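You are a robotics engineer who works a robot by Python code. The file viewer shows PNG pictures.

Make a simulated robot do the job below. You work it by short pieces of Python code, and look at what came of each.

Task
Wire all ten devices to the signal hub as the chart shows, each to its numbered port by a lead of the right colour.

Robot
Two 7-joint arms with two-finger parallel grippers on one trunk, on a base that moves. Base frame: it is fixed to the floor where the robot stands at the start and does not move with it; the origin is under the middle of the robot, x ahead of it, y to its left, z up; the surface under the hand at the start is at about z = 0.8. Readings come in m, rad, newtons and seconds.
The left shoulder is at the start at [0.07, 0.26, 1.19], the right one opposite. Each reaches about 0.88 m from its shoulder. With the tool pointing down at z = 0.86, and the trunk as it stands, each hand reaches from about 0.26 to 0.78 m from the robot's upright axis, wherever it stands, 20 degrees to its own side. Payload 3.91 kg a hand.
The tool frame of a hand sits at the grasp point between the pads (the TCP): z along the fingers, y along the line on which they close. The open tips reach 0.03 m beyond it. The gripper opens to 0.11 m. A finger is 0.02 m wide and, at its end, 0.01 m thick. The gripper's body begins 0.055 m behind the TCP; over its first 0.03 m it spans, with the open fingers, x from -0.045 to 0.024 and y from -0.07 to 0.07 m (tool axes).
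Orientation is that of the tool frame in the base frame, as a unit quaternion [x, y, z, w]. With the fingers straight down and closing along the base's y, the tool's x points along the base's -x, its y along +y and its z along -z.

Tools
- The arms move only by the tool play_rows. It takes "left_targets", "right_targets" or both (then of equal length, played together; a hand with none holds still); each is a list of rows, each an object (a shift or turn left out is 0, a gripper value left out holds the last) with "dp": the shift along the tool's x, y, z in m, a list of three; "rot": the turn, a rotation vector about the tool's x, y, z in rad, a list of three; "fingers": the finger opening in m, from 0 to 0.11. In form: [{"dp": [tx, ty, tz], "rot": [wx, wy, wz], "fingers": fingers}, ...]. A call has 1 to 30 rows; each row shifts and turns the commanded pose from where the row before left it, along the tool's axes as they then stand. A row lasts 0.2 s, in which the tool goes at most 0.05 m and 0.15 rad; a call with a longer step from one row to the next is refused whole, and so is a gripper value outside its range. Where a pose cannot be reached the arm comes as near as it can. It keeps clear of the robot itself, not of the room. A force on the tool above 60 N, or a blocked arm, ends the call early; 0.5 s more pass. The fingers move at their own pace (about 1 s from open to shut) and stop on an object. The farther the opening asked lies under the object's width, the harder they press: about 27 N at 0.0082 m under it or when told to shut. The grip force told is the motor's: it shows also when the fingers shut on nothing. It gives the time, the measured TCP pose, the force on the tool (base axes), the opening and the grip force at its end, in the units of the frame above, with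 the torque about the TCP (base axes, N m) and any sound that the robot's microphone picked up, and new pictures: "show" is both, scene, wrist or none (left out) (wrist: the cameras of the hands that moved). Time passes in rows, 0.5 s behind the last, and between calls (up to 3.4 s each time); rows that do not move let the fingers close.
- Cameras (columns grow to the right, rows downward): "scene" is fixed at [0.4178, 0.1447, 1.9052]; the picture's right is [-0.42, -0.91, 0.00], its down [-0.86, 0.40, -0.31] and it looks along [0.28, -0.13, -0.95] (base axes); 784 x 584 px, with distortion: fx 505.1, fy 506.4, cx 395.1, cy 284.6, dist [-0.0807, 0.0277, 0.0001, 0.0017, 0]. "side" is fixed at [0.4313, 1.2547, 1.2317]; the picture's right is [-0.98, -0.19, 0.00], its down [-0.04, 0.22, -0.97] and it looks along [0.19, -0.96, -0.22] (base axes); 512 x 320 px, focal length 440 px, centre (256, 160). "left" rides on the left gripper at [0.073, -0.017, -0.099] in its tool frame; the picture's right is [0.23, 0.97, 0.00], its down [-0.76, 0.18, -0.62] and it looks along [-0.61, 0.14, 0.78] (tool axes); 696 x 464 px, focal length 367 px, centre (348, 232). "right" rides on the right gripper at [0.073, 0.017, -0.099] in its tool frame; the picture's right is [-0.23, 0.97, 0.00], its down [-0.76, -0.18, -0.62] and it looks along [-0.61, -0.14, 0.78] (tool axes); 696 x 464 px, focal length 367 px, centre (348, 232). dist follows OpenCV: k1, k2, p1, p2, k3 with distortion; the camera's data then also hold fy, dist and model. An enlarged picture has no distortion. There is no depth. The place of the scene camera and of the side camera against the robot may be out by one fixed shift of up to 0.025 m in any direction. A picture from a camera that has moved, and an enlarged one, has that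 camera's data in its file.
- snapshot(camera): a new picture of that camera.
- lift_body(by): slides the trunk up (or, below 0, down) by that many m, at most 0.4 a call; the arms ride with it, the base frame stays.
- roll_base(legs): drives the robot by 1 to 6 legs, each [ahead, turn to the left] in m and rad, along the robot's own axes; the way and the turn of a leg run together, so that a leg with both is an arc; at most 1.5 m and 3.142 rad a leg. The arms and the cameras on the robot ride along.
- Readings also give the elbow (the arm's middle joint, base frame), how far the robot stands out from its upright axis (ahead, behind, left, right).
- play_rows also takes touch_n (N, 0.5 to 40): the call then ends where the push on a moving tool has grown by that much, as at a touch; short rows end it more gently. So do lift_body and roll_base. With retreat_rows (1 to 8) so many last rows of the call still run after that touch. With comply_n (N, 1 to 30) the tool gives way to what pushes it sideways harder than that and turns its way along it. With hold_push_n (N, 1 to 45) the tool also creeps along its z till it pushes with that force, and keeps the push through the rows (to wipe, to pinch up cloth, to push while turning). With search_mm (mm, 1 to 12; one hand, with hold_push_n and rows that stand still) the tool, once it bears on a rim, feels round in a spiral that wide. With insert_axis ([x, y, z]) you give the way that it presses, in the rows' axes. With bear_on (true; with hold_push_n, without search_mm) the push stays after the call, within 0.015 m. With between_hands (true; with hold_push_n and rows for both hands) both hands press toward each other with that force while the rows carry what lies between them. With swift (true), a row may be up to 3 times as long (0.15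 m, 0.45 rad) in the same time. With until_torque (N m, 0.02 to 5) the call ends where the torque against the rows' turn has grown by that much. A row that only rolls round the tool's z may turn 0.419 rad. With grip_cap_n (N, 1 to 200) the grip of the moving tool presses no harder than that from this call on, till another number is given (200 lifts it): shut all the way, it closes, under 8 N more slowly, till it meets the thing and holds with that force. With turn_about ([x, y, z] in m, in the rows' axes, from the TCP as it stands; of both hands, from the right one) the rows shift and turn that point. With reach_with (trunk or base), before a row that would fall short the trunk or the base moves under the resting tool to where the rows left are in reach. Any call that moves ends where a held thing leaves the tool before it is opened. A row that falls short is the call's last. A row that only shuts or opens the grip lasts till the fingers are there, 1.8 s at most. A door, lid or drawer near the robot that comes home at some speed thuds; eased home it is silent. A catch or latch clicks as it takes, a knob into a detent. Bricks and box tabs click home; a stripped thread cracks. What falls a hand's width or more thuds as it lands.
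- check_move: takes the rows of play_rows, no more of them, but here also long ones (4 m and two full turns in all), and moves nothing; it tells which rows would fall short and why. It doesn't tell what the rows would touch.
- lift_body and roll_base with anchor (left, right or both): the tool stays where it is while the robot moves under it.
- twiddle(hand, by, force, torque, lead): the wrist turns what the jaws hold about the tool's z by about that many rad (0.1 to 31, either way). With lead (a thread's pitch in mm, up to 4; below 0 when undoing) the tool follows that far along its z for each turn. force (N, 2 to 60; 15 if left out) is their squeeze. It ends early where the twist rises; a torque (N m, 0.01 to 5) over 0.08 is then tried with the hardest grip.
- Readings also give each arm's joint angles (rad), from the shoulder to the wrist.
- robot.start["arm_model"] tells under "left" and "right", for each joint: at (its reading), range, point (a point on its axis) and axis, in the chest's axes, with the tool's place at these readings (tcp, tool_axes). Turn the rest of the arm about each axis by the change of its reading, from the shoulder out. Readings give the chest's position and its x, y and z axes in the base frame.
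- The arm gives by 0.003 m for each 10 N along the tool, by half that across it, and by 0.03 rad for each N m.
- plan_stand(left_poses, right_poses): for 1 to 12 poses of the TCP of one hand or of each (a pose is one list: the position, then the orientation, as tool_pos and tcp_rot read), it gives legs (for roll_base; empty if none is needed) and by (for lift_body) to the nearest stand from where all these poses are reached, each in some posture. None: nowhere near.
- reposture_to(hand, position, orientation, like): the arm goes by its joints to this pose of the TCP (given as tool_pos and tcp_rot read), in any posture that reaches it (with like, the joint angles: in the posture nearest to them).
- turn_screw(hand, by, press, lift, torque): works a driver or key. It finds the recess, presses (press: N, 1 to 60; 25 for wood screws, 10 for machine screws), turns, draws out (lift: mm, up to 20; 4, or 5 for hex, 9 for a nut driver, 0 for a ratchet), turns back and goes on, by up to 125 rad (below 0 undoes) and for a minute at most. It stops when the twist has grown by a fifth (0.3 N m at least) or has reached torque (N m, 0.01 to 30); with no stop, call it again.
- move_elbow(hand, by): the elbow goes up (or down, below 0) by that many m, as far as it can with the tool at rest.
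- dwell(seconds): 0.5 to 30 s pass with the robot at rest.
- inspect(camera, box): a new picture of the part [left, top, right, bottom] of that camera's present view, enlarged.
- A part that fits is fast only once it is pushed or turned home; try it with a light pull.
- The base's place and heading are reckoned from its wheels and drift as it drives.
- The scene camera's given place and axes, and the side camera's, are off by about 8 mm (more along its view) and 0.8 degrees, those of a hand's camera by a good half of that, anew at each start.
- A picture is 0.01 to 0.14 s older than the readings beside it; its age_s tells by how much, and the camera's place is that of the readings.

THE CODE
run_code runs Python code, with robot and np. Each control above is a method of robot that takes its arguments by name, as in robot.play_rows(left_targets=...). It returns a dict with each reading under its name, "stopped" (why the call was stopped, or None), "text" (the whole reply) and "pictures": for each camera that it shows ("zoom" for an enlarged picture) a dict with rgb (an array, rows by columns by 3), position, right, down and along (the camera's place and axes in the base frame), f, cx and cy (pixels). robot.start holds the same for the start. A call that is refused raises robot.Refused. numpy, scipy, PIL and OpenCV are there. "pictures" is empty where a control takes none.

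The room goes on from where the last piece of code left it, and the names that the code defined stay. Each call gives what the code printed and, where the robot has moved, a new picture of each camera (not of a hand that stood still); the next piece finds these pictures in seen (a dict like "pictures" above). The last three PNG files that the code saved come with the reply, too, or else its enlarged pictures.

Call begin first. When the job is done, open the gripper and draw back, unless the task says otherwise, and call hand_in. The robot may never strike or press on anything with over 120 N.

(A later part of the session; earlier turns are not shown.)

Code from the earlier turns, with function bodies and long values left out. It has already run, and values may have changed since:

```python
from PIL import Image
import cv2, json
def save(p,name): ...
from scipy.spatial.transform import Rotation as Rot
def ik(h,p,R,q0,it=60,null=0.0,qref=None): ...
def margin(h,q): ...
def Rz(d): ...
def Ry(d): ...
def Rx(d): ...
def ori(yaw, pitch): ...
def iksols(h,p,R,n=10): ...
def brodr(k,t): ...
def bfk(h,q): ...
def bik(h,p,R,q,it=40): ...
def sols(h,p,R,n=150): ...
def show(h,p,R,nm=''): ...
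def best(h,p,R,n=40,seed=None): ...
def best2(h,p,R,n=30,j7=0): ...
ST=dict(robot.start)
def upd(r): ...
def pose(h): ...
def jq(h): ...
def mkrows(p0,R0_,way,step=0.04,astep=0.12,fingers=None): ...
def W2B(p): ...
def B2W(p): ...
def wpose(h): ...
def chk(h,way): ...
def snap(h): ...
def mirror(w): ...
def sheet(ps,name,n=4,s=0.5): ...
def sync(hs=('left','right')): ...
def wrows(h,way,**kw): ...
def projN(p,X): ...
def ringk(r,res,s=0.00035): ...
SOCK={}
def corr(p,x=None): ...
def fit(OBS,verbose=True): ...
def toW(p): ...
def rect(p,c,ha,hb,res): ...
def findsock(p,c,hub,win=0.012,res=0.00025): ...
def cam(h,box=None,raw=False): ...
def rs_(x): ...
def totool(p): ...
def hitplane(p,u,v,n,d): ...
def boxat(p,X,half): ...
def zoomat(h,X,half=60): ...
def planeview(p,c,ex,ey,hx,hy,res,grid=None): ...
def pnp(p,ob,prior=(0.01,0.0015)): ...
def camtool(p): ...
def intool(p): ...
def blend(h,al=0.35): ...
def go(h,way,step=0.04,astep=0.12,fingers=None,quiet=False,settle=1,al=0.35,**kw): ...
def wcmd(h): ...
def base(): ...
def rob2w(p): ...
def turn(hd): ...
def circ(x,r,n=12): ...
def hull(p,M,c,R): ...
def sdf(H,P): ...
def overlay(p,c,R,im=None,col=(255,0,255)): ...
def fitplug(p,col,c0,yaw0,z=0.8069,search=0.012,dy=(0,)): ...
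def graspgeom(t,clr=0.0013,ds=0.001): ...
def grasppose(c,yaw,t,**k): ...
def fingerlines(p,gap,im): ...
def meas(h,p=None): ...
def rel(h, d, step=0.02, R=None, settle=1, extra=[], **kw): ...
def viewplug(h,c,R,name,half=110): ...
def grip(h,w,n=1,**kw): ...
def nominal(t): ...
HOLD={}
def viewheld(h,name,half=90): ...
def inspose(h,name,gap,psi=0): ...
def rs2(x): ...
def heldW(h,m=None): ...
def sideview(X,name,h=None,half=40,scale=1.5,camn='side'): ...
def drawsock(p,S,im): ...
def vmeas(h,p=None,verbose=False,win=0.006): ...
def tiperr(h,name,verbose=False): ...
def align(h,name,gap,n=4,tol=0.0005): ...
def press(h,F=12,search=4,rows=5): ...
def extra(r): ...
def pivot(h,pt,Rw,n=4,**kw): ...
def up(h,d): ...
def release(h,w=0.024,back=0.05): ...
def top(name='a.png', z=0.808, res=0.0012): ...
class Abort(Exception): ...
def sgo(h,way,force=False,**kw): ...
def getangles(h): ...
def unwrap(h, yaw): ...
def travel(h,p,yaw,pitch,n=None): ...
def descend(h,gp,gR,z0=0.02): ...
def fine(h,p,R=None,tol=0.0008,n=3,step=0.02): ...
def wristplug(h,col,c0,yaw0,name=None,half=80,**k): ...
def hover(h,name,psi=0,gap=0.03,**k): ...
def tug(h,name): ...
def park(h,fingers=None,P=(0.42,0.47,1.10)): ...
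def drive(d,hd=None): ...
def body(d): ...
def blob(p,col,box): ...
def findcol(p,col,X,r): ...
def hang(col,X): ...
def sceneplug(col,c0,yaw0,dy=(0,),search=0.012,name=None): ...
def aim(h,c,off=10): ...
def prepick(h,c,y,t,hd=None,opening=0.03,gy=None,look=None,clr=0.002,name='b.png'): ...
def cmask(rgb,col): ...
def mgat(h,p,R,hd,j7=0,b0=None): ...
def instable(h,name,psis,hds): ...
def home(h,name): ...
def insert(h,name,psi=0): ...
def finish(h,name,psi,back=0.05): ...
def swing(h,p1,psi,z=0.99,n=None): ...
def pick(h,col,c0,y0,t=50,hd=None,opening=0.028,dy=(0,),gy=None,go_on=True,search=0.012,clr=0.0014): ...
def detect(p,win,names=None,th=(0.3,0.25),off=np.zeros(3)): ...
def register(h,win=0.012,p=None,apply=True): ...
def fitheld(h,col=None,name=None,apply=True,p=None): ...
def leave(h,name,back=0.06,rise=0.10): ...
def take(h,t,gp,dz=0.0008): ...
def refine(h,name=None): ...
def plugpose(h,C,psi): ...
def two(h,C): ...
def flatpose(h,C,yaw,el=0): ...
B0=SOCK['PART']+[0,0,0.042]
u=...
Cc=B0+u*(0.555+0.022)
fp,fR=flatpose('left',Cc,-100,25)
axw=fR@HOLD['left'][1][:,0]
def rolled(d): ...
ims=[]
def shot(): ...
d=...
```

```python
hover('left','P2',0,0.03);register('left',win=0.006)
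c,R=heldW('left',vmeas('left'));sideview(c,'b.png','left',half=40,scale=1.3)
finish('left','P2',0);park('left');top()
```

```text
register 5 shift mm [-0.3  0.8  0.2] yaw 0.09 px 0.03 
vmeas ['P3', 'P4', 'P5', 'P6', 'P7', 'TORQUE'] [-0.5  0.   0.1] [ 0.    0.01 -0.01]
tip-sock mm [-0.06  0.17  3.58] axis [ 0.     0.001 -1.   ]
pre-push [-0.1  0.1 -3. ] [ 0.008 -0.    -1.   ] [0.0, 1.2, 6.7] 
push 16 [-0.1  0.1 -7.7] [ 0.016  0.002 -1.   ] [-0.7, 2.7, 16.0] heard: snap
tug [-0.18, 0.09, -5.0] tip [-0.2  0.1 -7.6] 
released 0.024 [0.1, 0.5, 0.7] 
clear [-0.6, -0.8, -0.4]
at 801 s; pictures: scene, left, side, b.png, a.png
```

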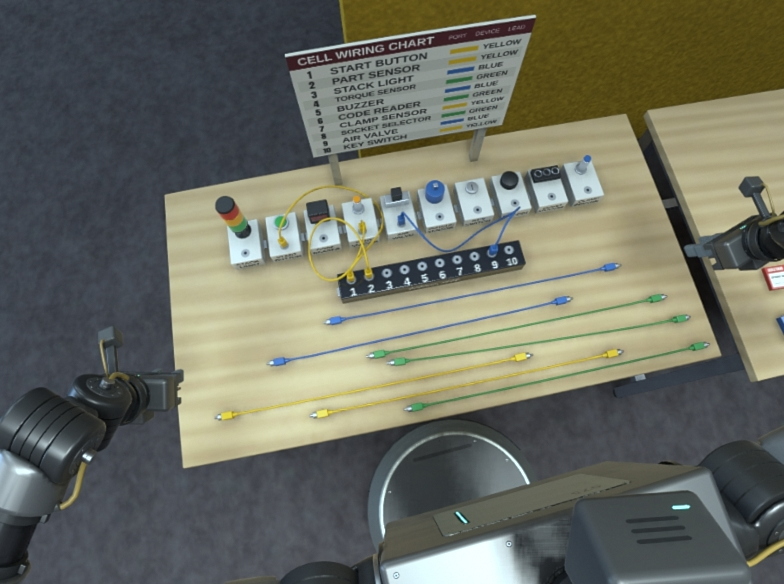

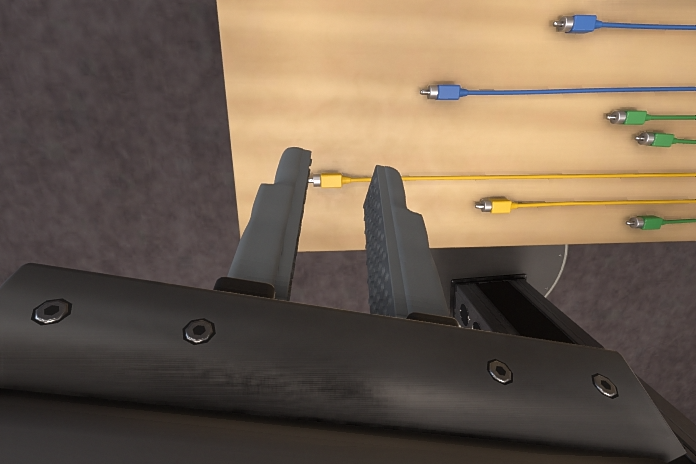

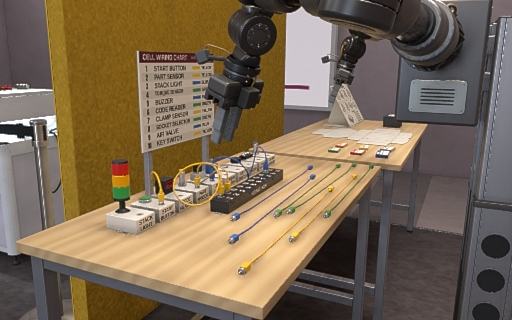

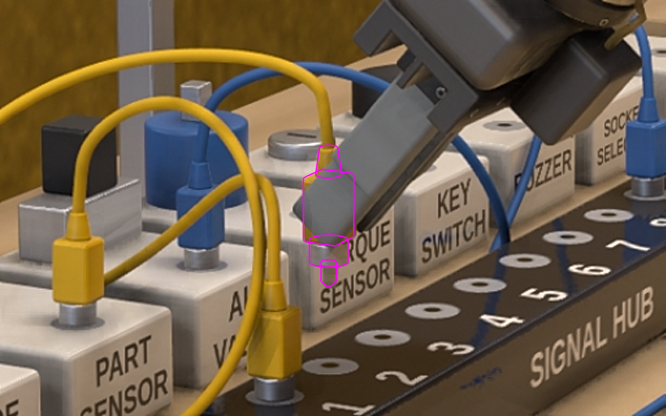

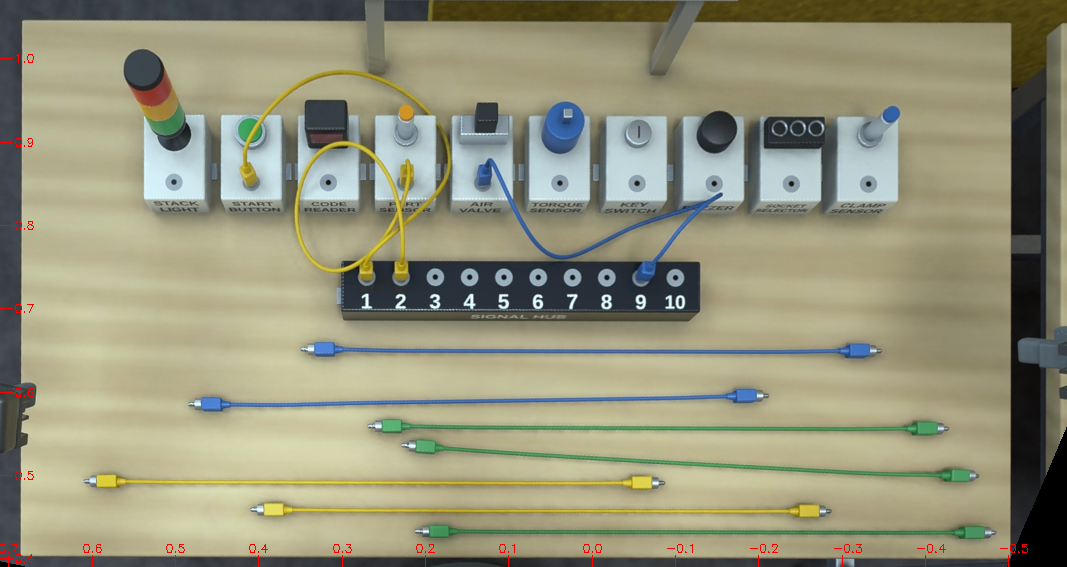

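```python
def prepick(h,c,y,t,hd=None,opening=0.03,gy=None,look=None,clr=0.002,name='b.png'):
    hd=aim(h,c) if hd is None else hd
    if abs(hd-base()[1])>4: turn(hd)
    hd=base()[1];sg=1 if h=='left' else -1
    if look is None:
        b0=base()[0];look=np.array([0.70,np.clip(b0[1]+0.57*np.tan(np.radians(np.clip(hd+10*sg,-40,40))),-0.16,0.3),1.06])
    sgo(h,travel(h,look,180+np.clip(hd,-35,35),-30),fingers=opening,step=0.05,astep=0.15)
    if register(h,win=0.016) is None: raise Abort('no registration')
    gy=y if gy is None else gy;gp,gR=grasppose(c,gy,t,clr=clr)
    sgo(h,travel(h,gp+[0,0,0.2],gy,t*0.8)+[(gp+[0,0,0.08],gR),(gp+[0,0,0.025],gR)],step=0.04,astep=0.13)
    m,Rm=descend(h,gp,gR);viewplug(h,c,Rz(y),name);return gp,gR
c,y=pick('left','G',(0.50,-0.44),-93,hd=-55)
```

```text
plug [ 0.4997 -0.438   0.8076] -91.6 0.98
base (array([0.1361, 0.0991]), np.float64(-55.83065422535911))
register 6 shift mm [-3.  -9.2  0.3] yaw -0.75 px 0.05 
at grasp, err mm [ 0.7 -0.  -0.6] F [-0.8, -0.3, 0.0]
grip 0.014 27.1 [-0.6, -0.9, 0.7]
lifted 0.014 [0.8, -0.2, -0.3]
at 819 s; pictures: scene, right, left, side, a.png, b.png
```

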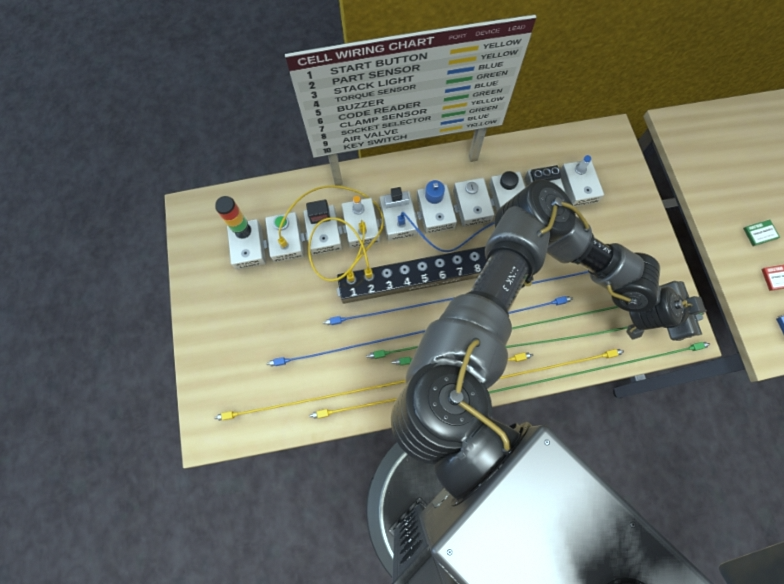

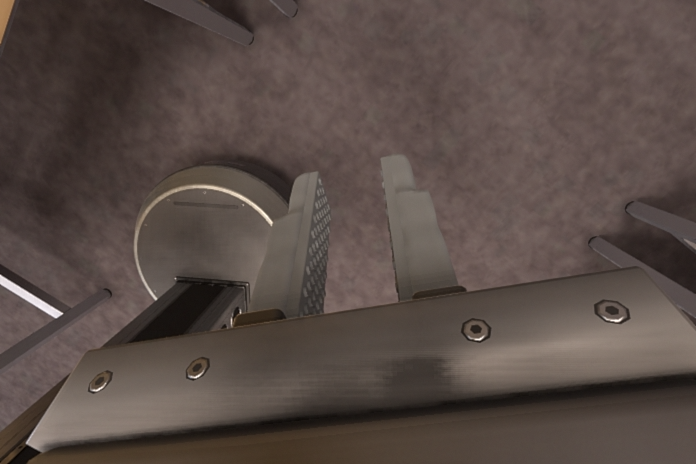

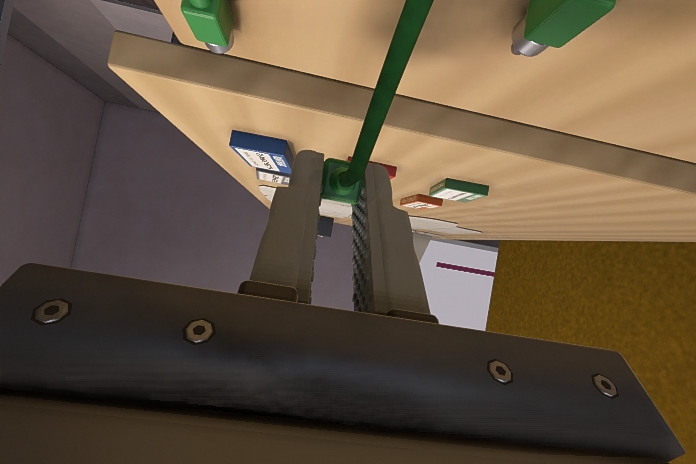

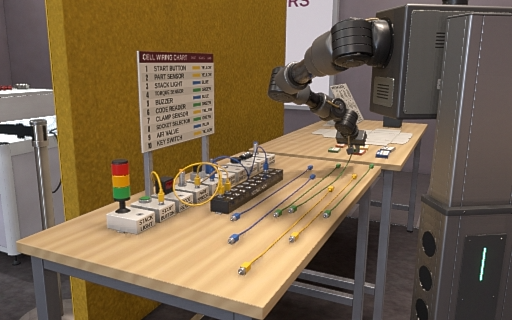

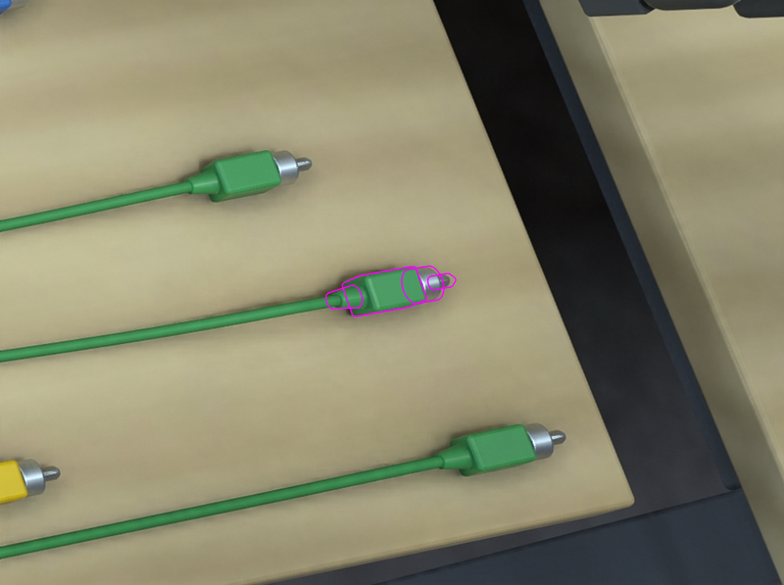

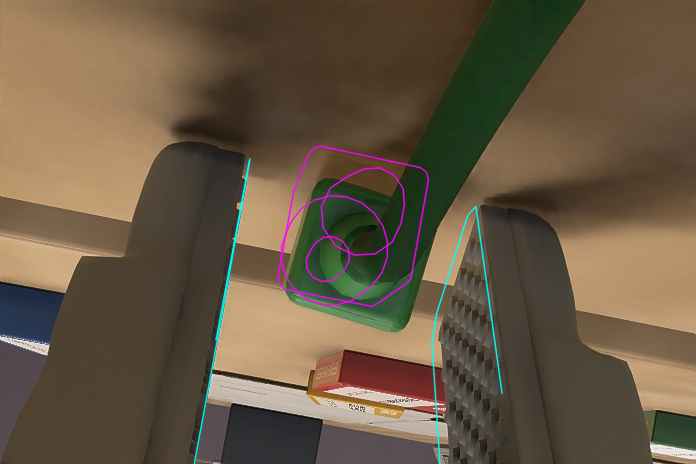

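```python
c0,R0h=HOLD['left'];HOLD['left']=(c0+R0h[:,2]*0.0015,R0h@Rot.from_rotvec([0,np.radians(8),0]).as_matrix())
swing('left',[0.56,-0.33],-45,z=1.06)
turn(-20);print(wpose('left')[0]);turn(5);print(wpose('left')[0])
sgo('left',[plugpose('left',[0.76,0.315,1.06],0)],step=0.02)
register('left',win=0.016);viewheld('left','a.png',70)
c,R=heldW('left');sideview(c,'b.png','left',half=25,scale=1.4)
```

```text
swung [ 0.56   -0.3308  1.0587] [0.0, -1.1, 0.0]
base (array([0.1341, 0.0965]), np.float64(-21.692113896482397))
[ 0.7276 -0.0115  1.0594]
base (array([0.1337, 0.0929]), np.float64(5.3514940336924575))
[0.712  0.271  1.0608]
register 9 shift mm [-3.8 11.1  1.1] yaw 0.88 px 0.06
at 834 s; pictures: scene, right, left, side, a.png, b.png
```

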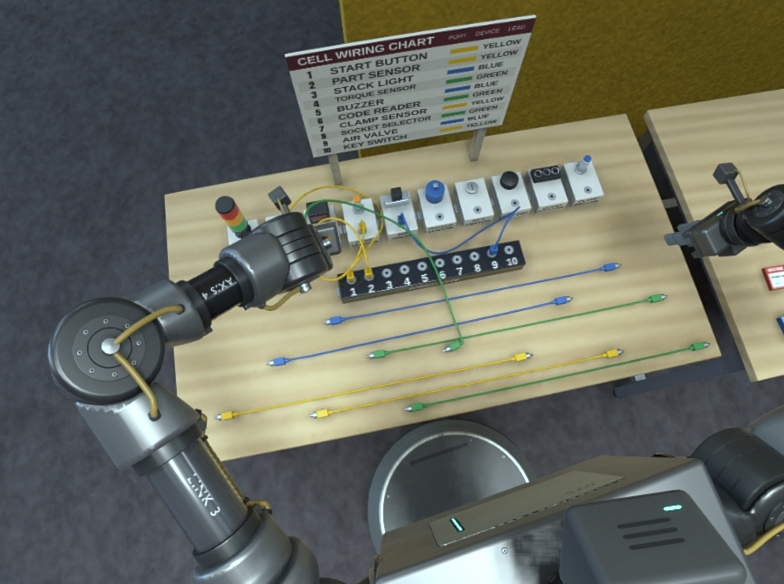

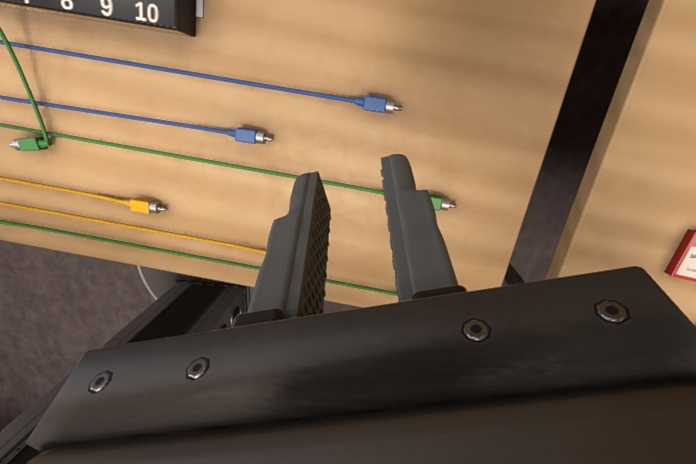

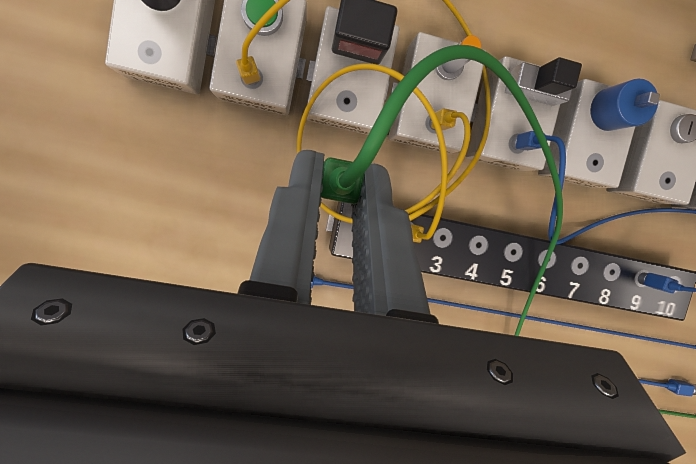

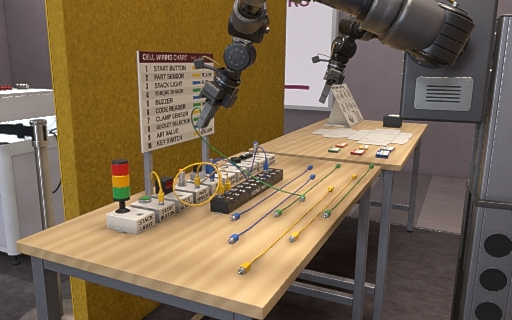

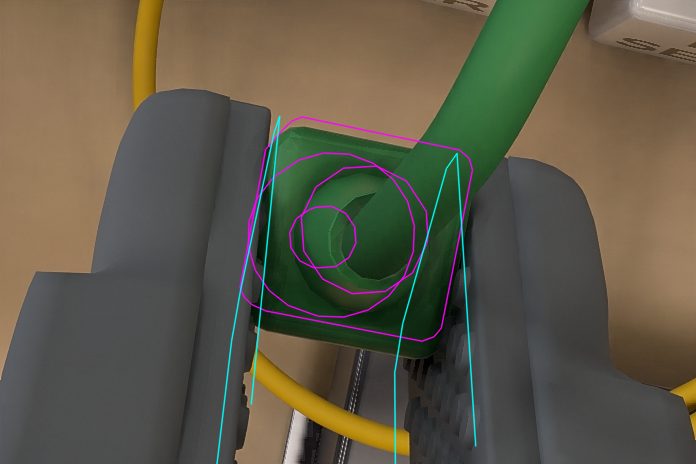

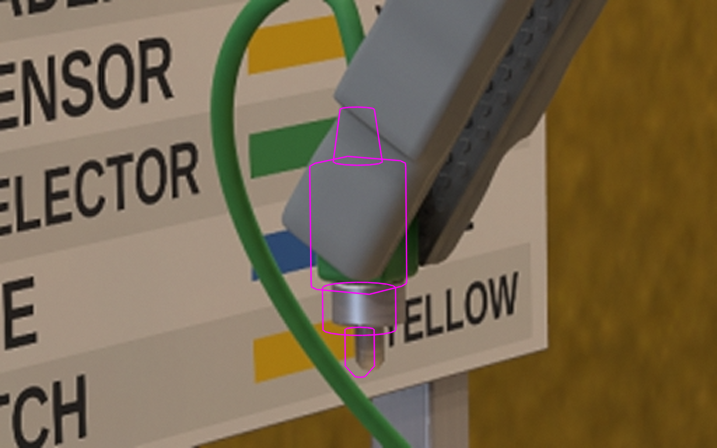

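```python
c0,R0h=HOLD['left'];HOLD['left']=(c0+R0h@np.array([-0.0012,0,0.0012]),R0h)
hover('left','CODE',0,0.012);print(ST['left_force'])
c,R=heldW('left',vmeas('left',verbose=True));sideview(c,'b.png','left',half=30,scale=1.4)
```

```text
[-0.4, 0.2, -0.3]
vmeas: no sockets
at 836 s; pictures: scene, left, side, b.png
```

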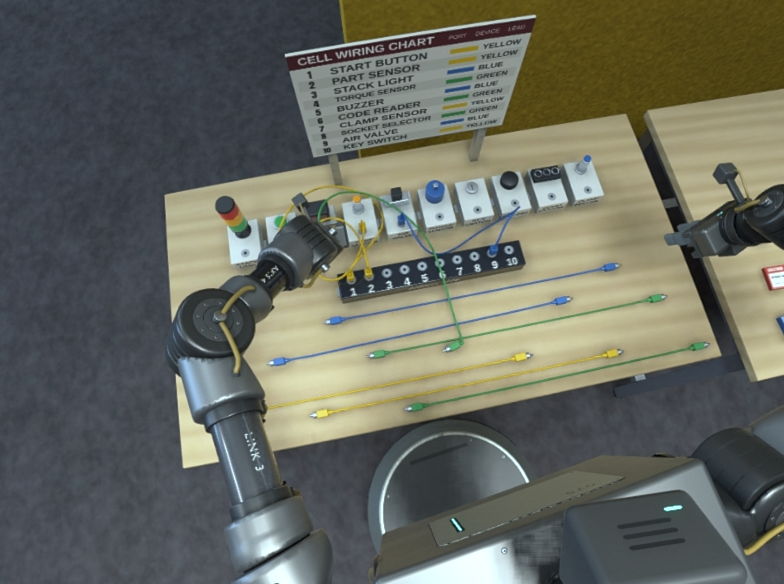

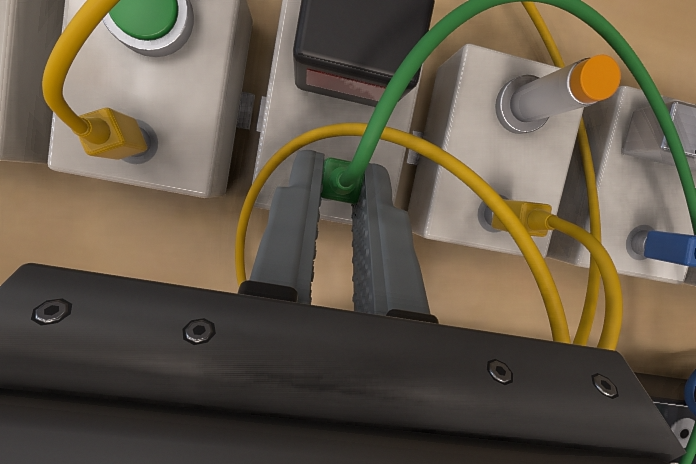

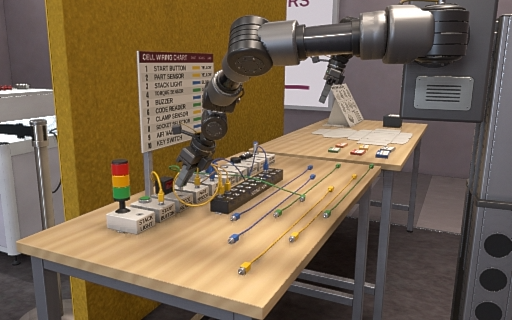

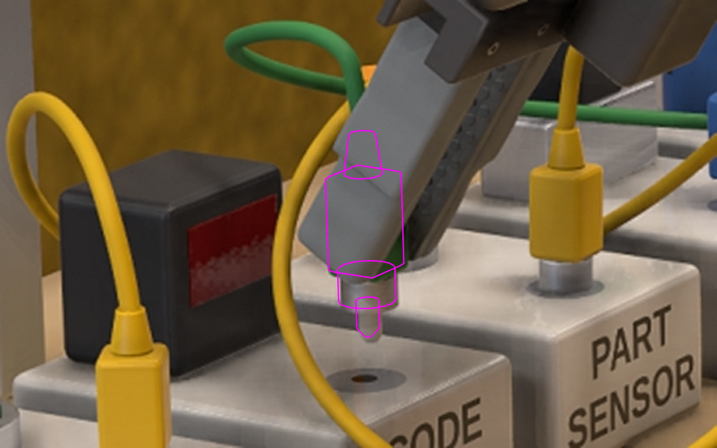

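```python
ok,e=insert('left','CODE',0);assert ok
sideview(SOCK['CODE']+[0,0,0.03],'b.png',None,half=30,scale=1.2)
leave('left','CODE',back=0.07,rise=0)
```

```text
vmeas: no sockets
tip-sock mm [-1.01  0.55  3.93] axis [-0.    -0.003 -1.   ]
pre-push [-0.   1.2 -2.4] [ 0.013  0.004 -1.   ] [1.8, 1.6, 8.5] 
push 16 [ 1.   1.1 -7.8] [ 0.017  0.004 -1.   ] [1.3, 2.9, 16.4] heard: snap
tug [3.13, -0.51, -2.13] tip [ 0.1  1.4 -7.7] 
released 0.0241 [-0.1, -0.4, 0.4]
at 849 s; pictures: scene, left, side, b.png
```

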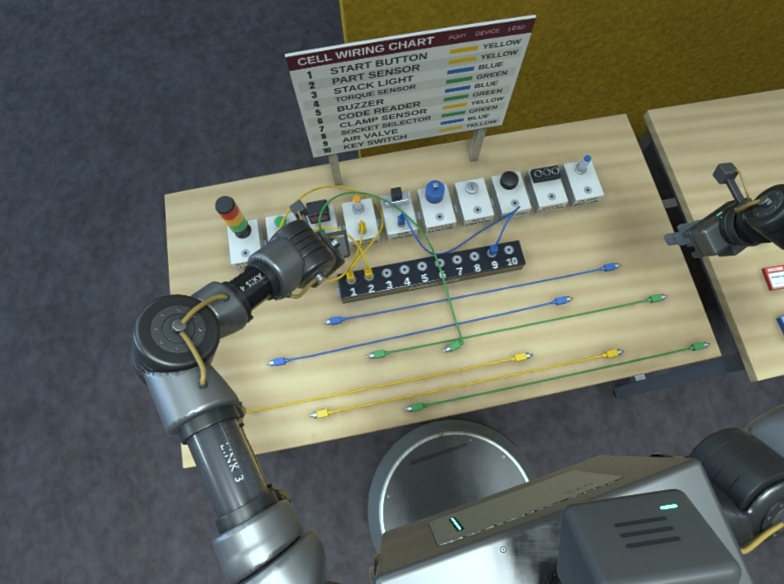

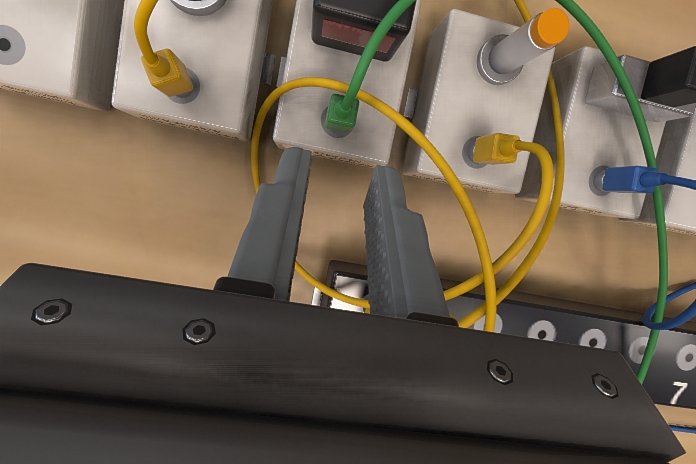

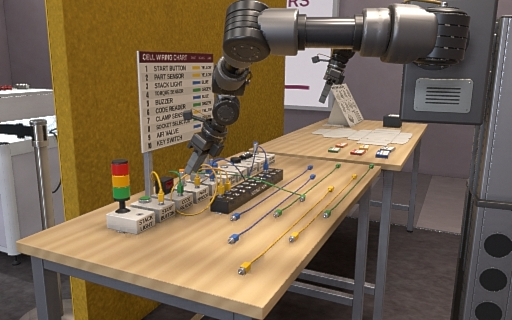

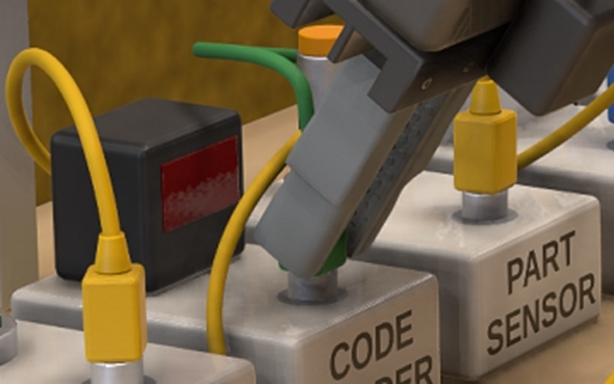

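```python
def rise(h,d=0.10):
    p,R=wcmd(h);r=go(h,[(p+[-0.01,0,d],R)],quiet=True,step=0.02,touch_n=3.5)
    if r['stopped']: raise Abort('snag')
rise('left');park('left');top()
print(sceneplug('G',(0.548,0.085),100,dy=(0,20),name='b.png',search=0.015))
sideview(np.array([0.55,0.08,0.83]),'c.png',None,half=35,scale=1.3)
```

```text
(array([0.5438, 0.075 , 0.8076]), 102.3185903122234, 0.9616372904057893)
at 857 s; pictures: scene, left, side, a.png, b.png, c.png
```

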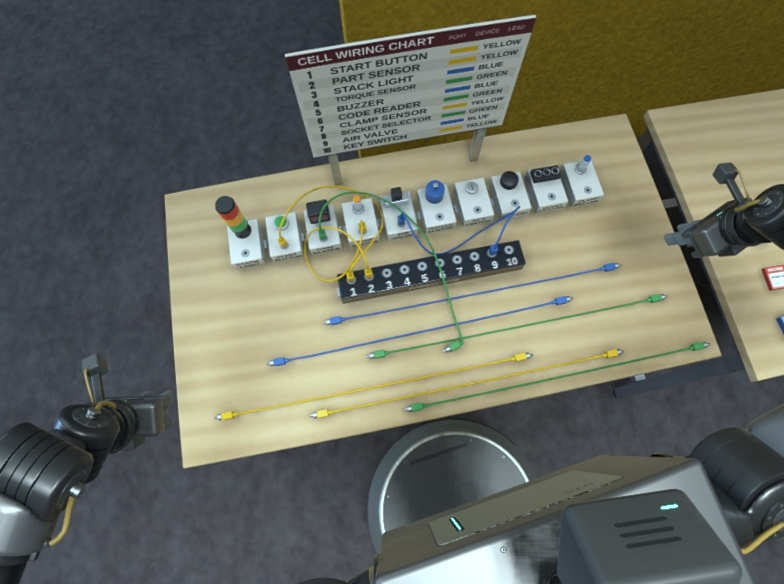

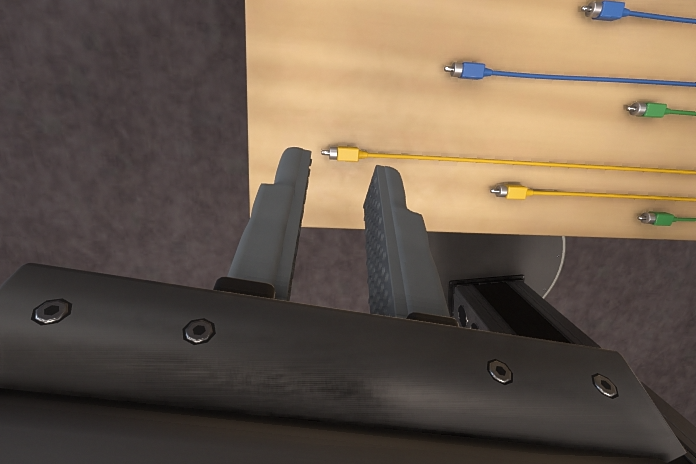

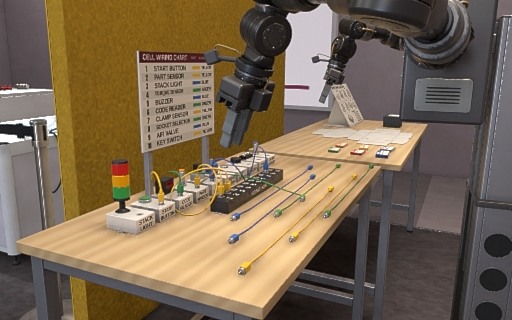

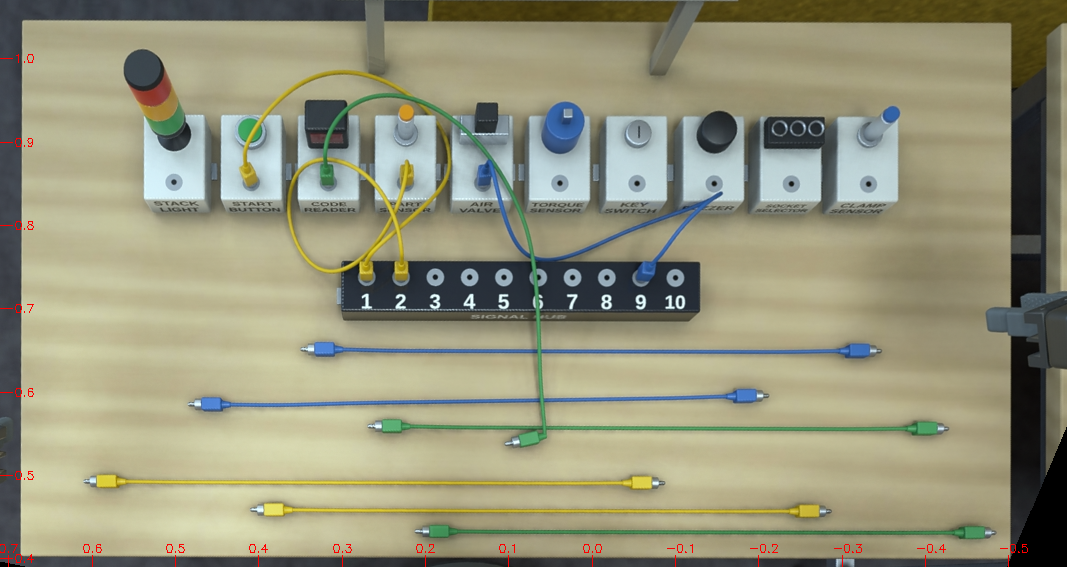

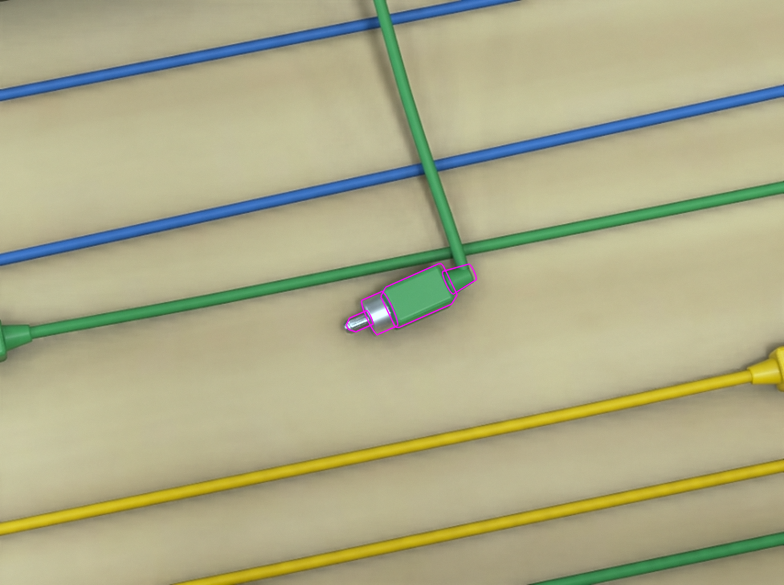

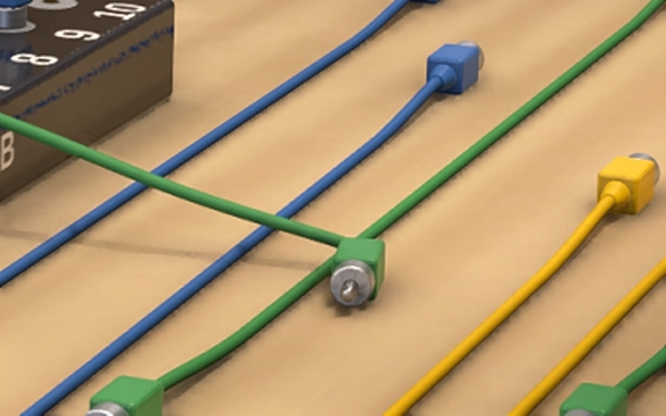

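```python
import inspect as _ins
top()
print(base())
```

```text
(array([0.1335, 0.0946]), np.float64(6.229487125286491))
at 857 s; pictures: a.png
```

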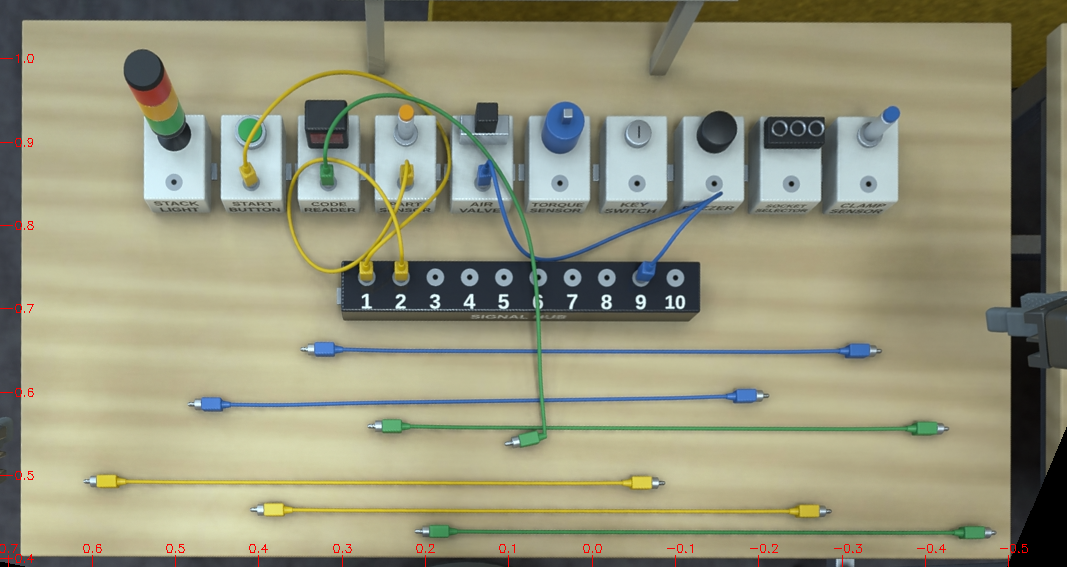

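```python
c,y,q=sceneplug('G',(0.5438,0.075),102,name='a.png');print(c,y,q)
sideview(np.array([0.55,0.07,0.81]),'b.png',half=40)
```

```text
[0.5437 0.075  0.8076] 102.3215254341554 0.9611179119061561
at 857 s; pictures: a.png, b.png
```

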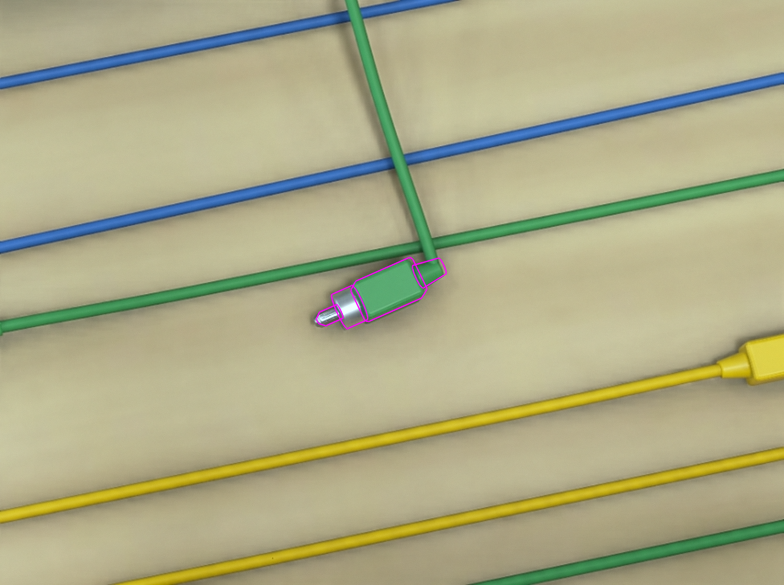

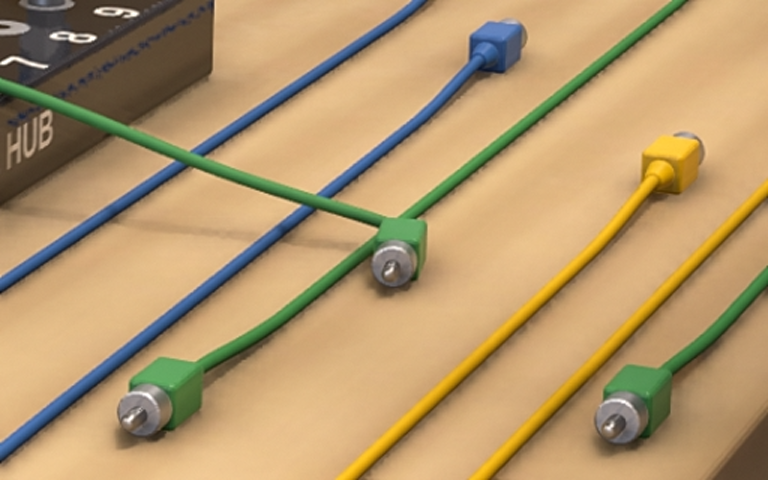

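```python
h='right'
gp,gR=grasppose(c,y,50,clr=0.0052)
hds=[5,15,25,35,45]
print([round(float(mgat(h,gp,gR,hd,-.3)),2) for hd in hds])
gp2,gR2=grasppose(c+[-0.02,0,0],y,50,clr=0.0014)
print([round(float(mgat(h,gp2,gR2,hd,-.3)),2) for hd in hds])
HOLD[h]=nominal(50)
instable(h,'P6',[-40,-20,0,20],[-15,-5,5,15,25])
print(ST['chest position'])
```

```text
[0.76, 0.64, 0.52, 0.44, 0.38]
[0.72, 0.59, 0.48, 0.39, 0.36]
P6 hd [-15, -5, 5, 15, 25]
 psi -40 [0.03, 0.22, 0.09, 0.14, 0.11]
 psi -20 [0.18, 0.13, 0.2, 0.17, 0.11]
 psi 0 [0.26, 0.45, 0.33, 0.27, 0.17]
 psi 20 [0.42, 0.62, 0.66, 0.58, 0.43]
[0.1553, 0.0637, 1.2775]
at 857 s; pictures: none, as the robot has not moved
```

```python
gp,gR=prepick(h,c,y,50,hd=6,opening=0.024,clr=0.0052)
sideview(c,'a.png',half=40)
```

```text
register 8 shift mm [-0.1 -0.5 -0.2] yaw 0.10 px 0.07 
at grasp, err mm [-0.1  0.3 -0.6] F [-0.8, -0.8, 3.2]
at 868 s; pictures: scene, right, side, b.png, a.png
```

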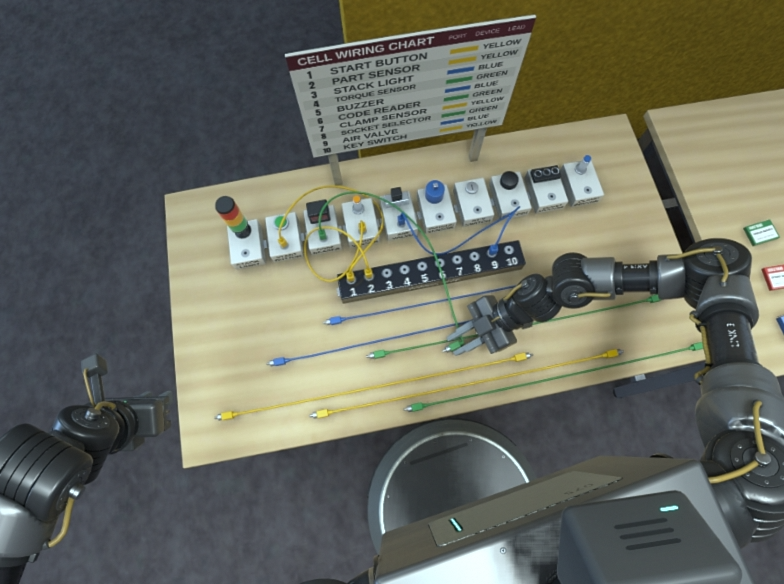

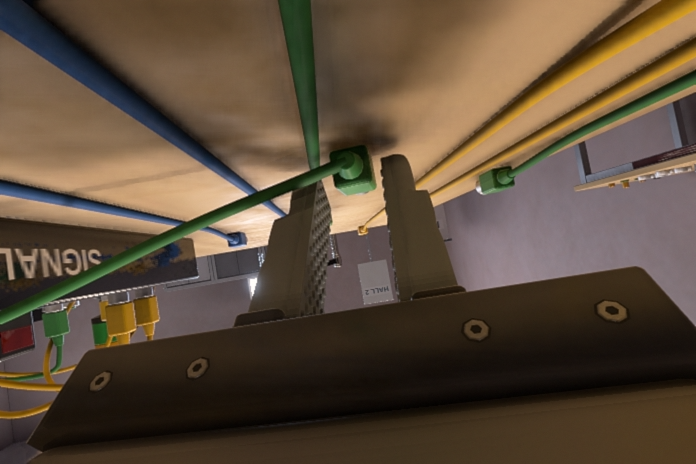

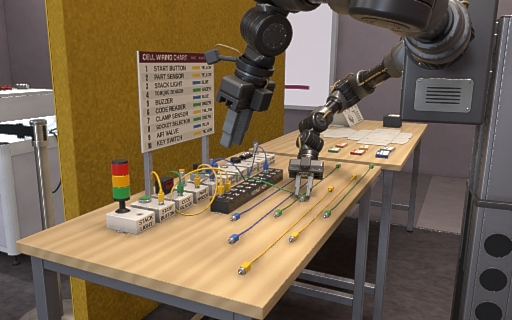

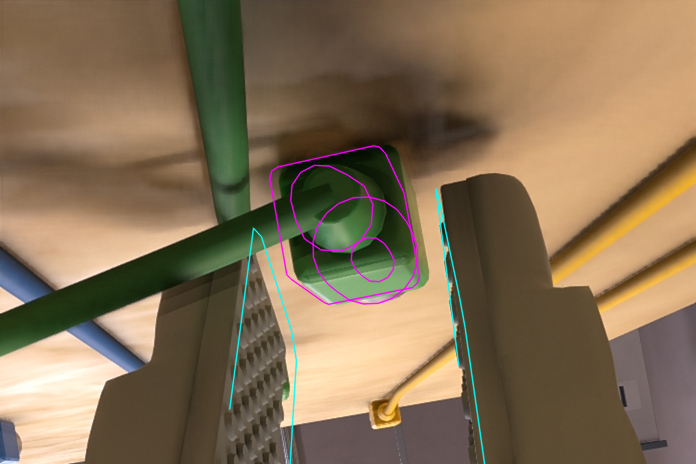

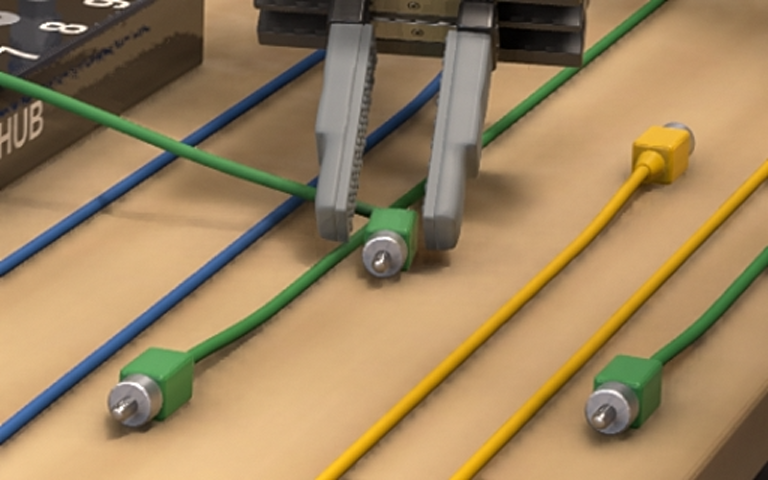

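```python
up(h,0.0015);print(ST[h+'_mean force'])
grip(h,0.0);print('grip',ST[h+'_finger_gap'],ST[h+'_finger_force'],ST[h+'_force'])
assert 0.012<ST[h+'_finger_gap']<0.0155
p0,R_=wpose(h)
rel(h,np.array([0,0,0.004]),step=0.004)
rel(h,np.array([-0.020,0,0]),step=0.008,R=ori(100,50));print(ST[h+'_force'])
r=rel(h,np.array([0,0,-0.004]),step=0.002,touch_n=3);print(r['stopped'],ST[h+'_force'],wpose(h)[0]-p0)
sideview(c,'a.png',half=40);
```

```text
[-0.84, 0.04, 1.41]
grip 0.0141 27.0 [-0.4, 0.4, 1.4]
[0.0, -0.2, -0.4]
None [0.0, 0.6, 0.6] [-0.0201 -0.0005  0.0012]
at 873 s; pictures: scene, right, side, a.png
```

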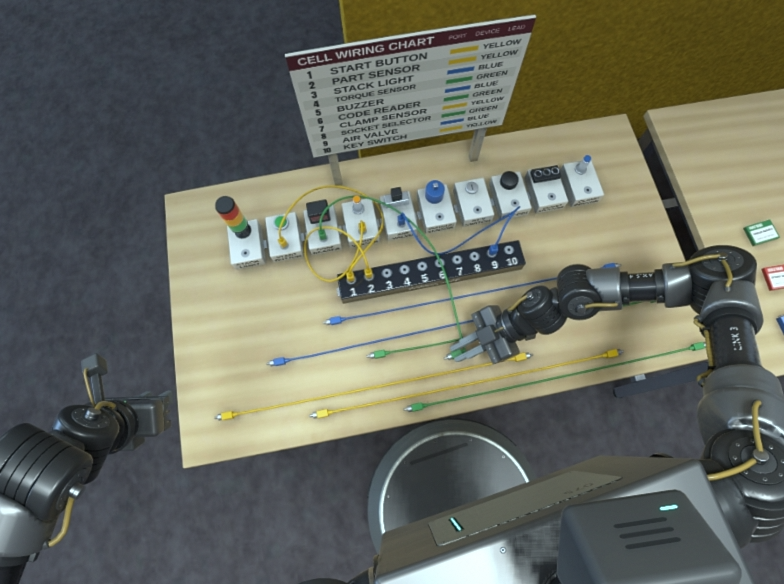

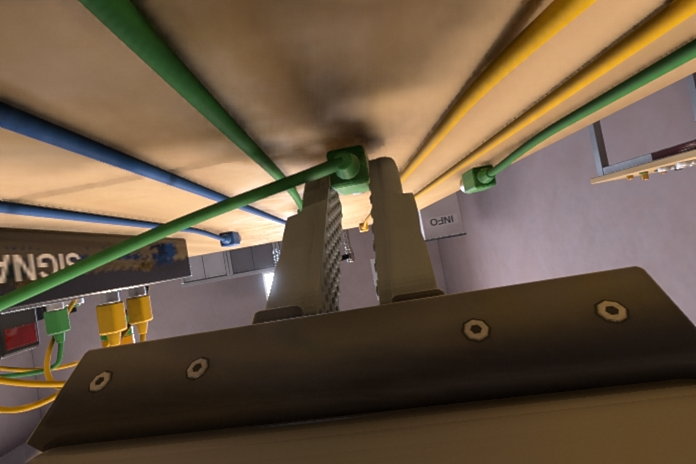

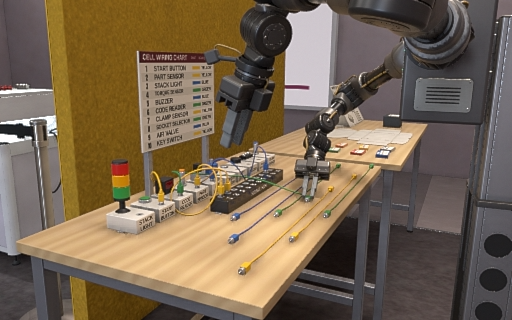

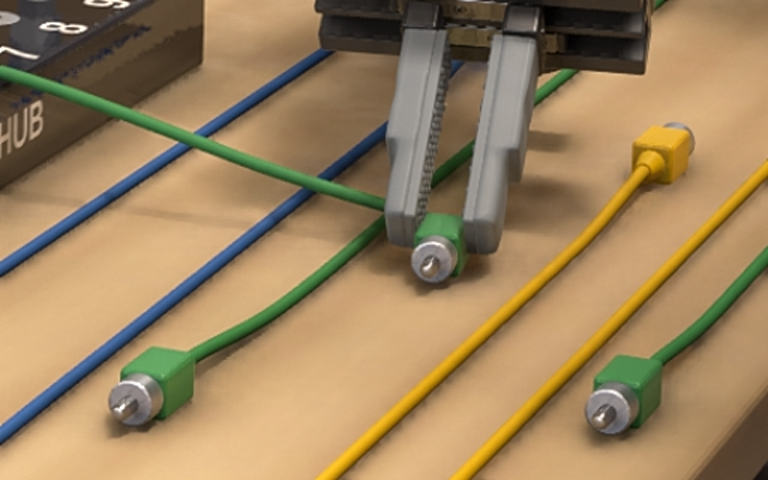

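```python
rel(h,np.array([0,0,-0.001]),step=0.002);print(ST[h+'_force'])
grip(h,0.022)
c2=c+[-0.020,-0.0003,0]
gp,gR=grasppose(c2,100,50,clr=0.0016)
m,Rm=fine(h,gp,gR,step=0.002);print((m-gp)*1000,ST[h+'_force'])
viewplug(h,c2,Rz(100),'b.png')
sideview(c,'a.png',half=40);
c3,y3,q3=sceneplug('G',c2,100,name='c.png',search=0.005);print(c3,y3,q3)
```

```text
[-0.3, 0.3, 0.8]
[0.2667 0.1472 0.6103] [-0.2, 0.5, 0.4]
[0.5265 0.0741 0.8076] 99.62176666144659 0.9655503761984038
at 876 s; pictures: scene, right, side, b.png, a.png, c.png
```

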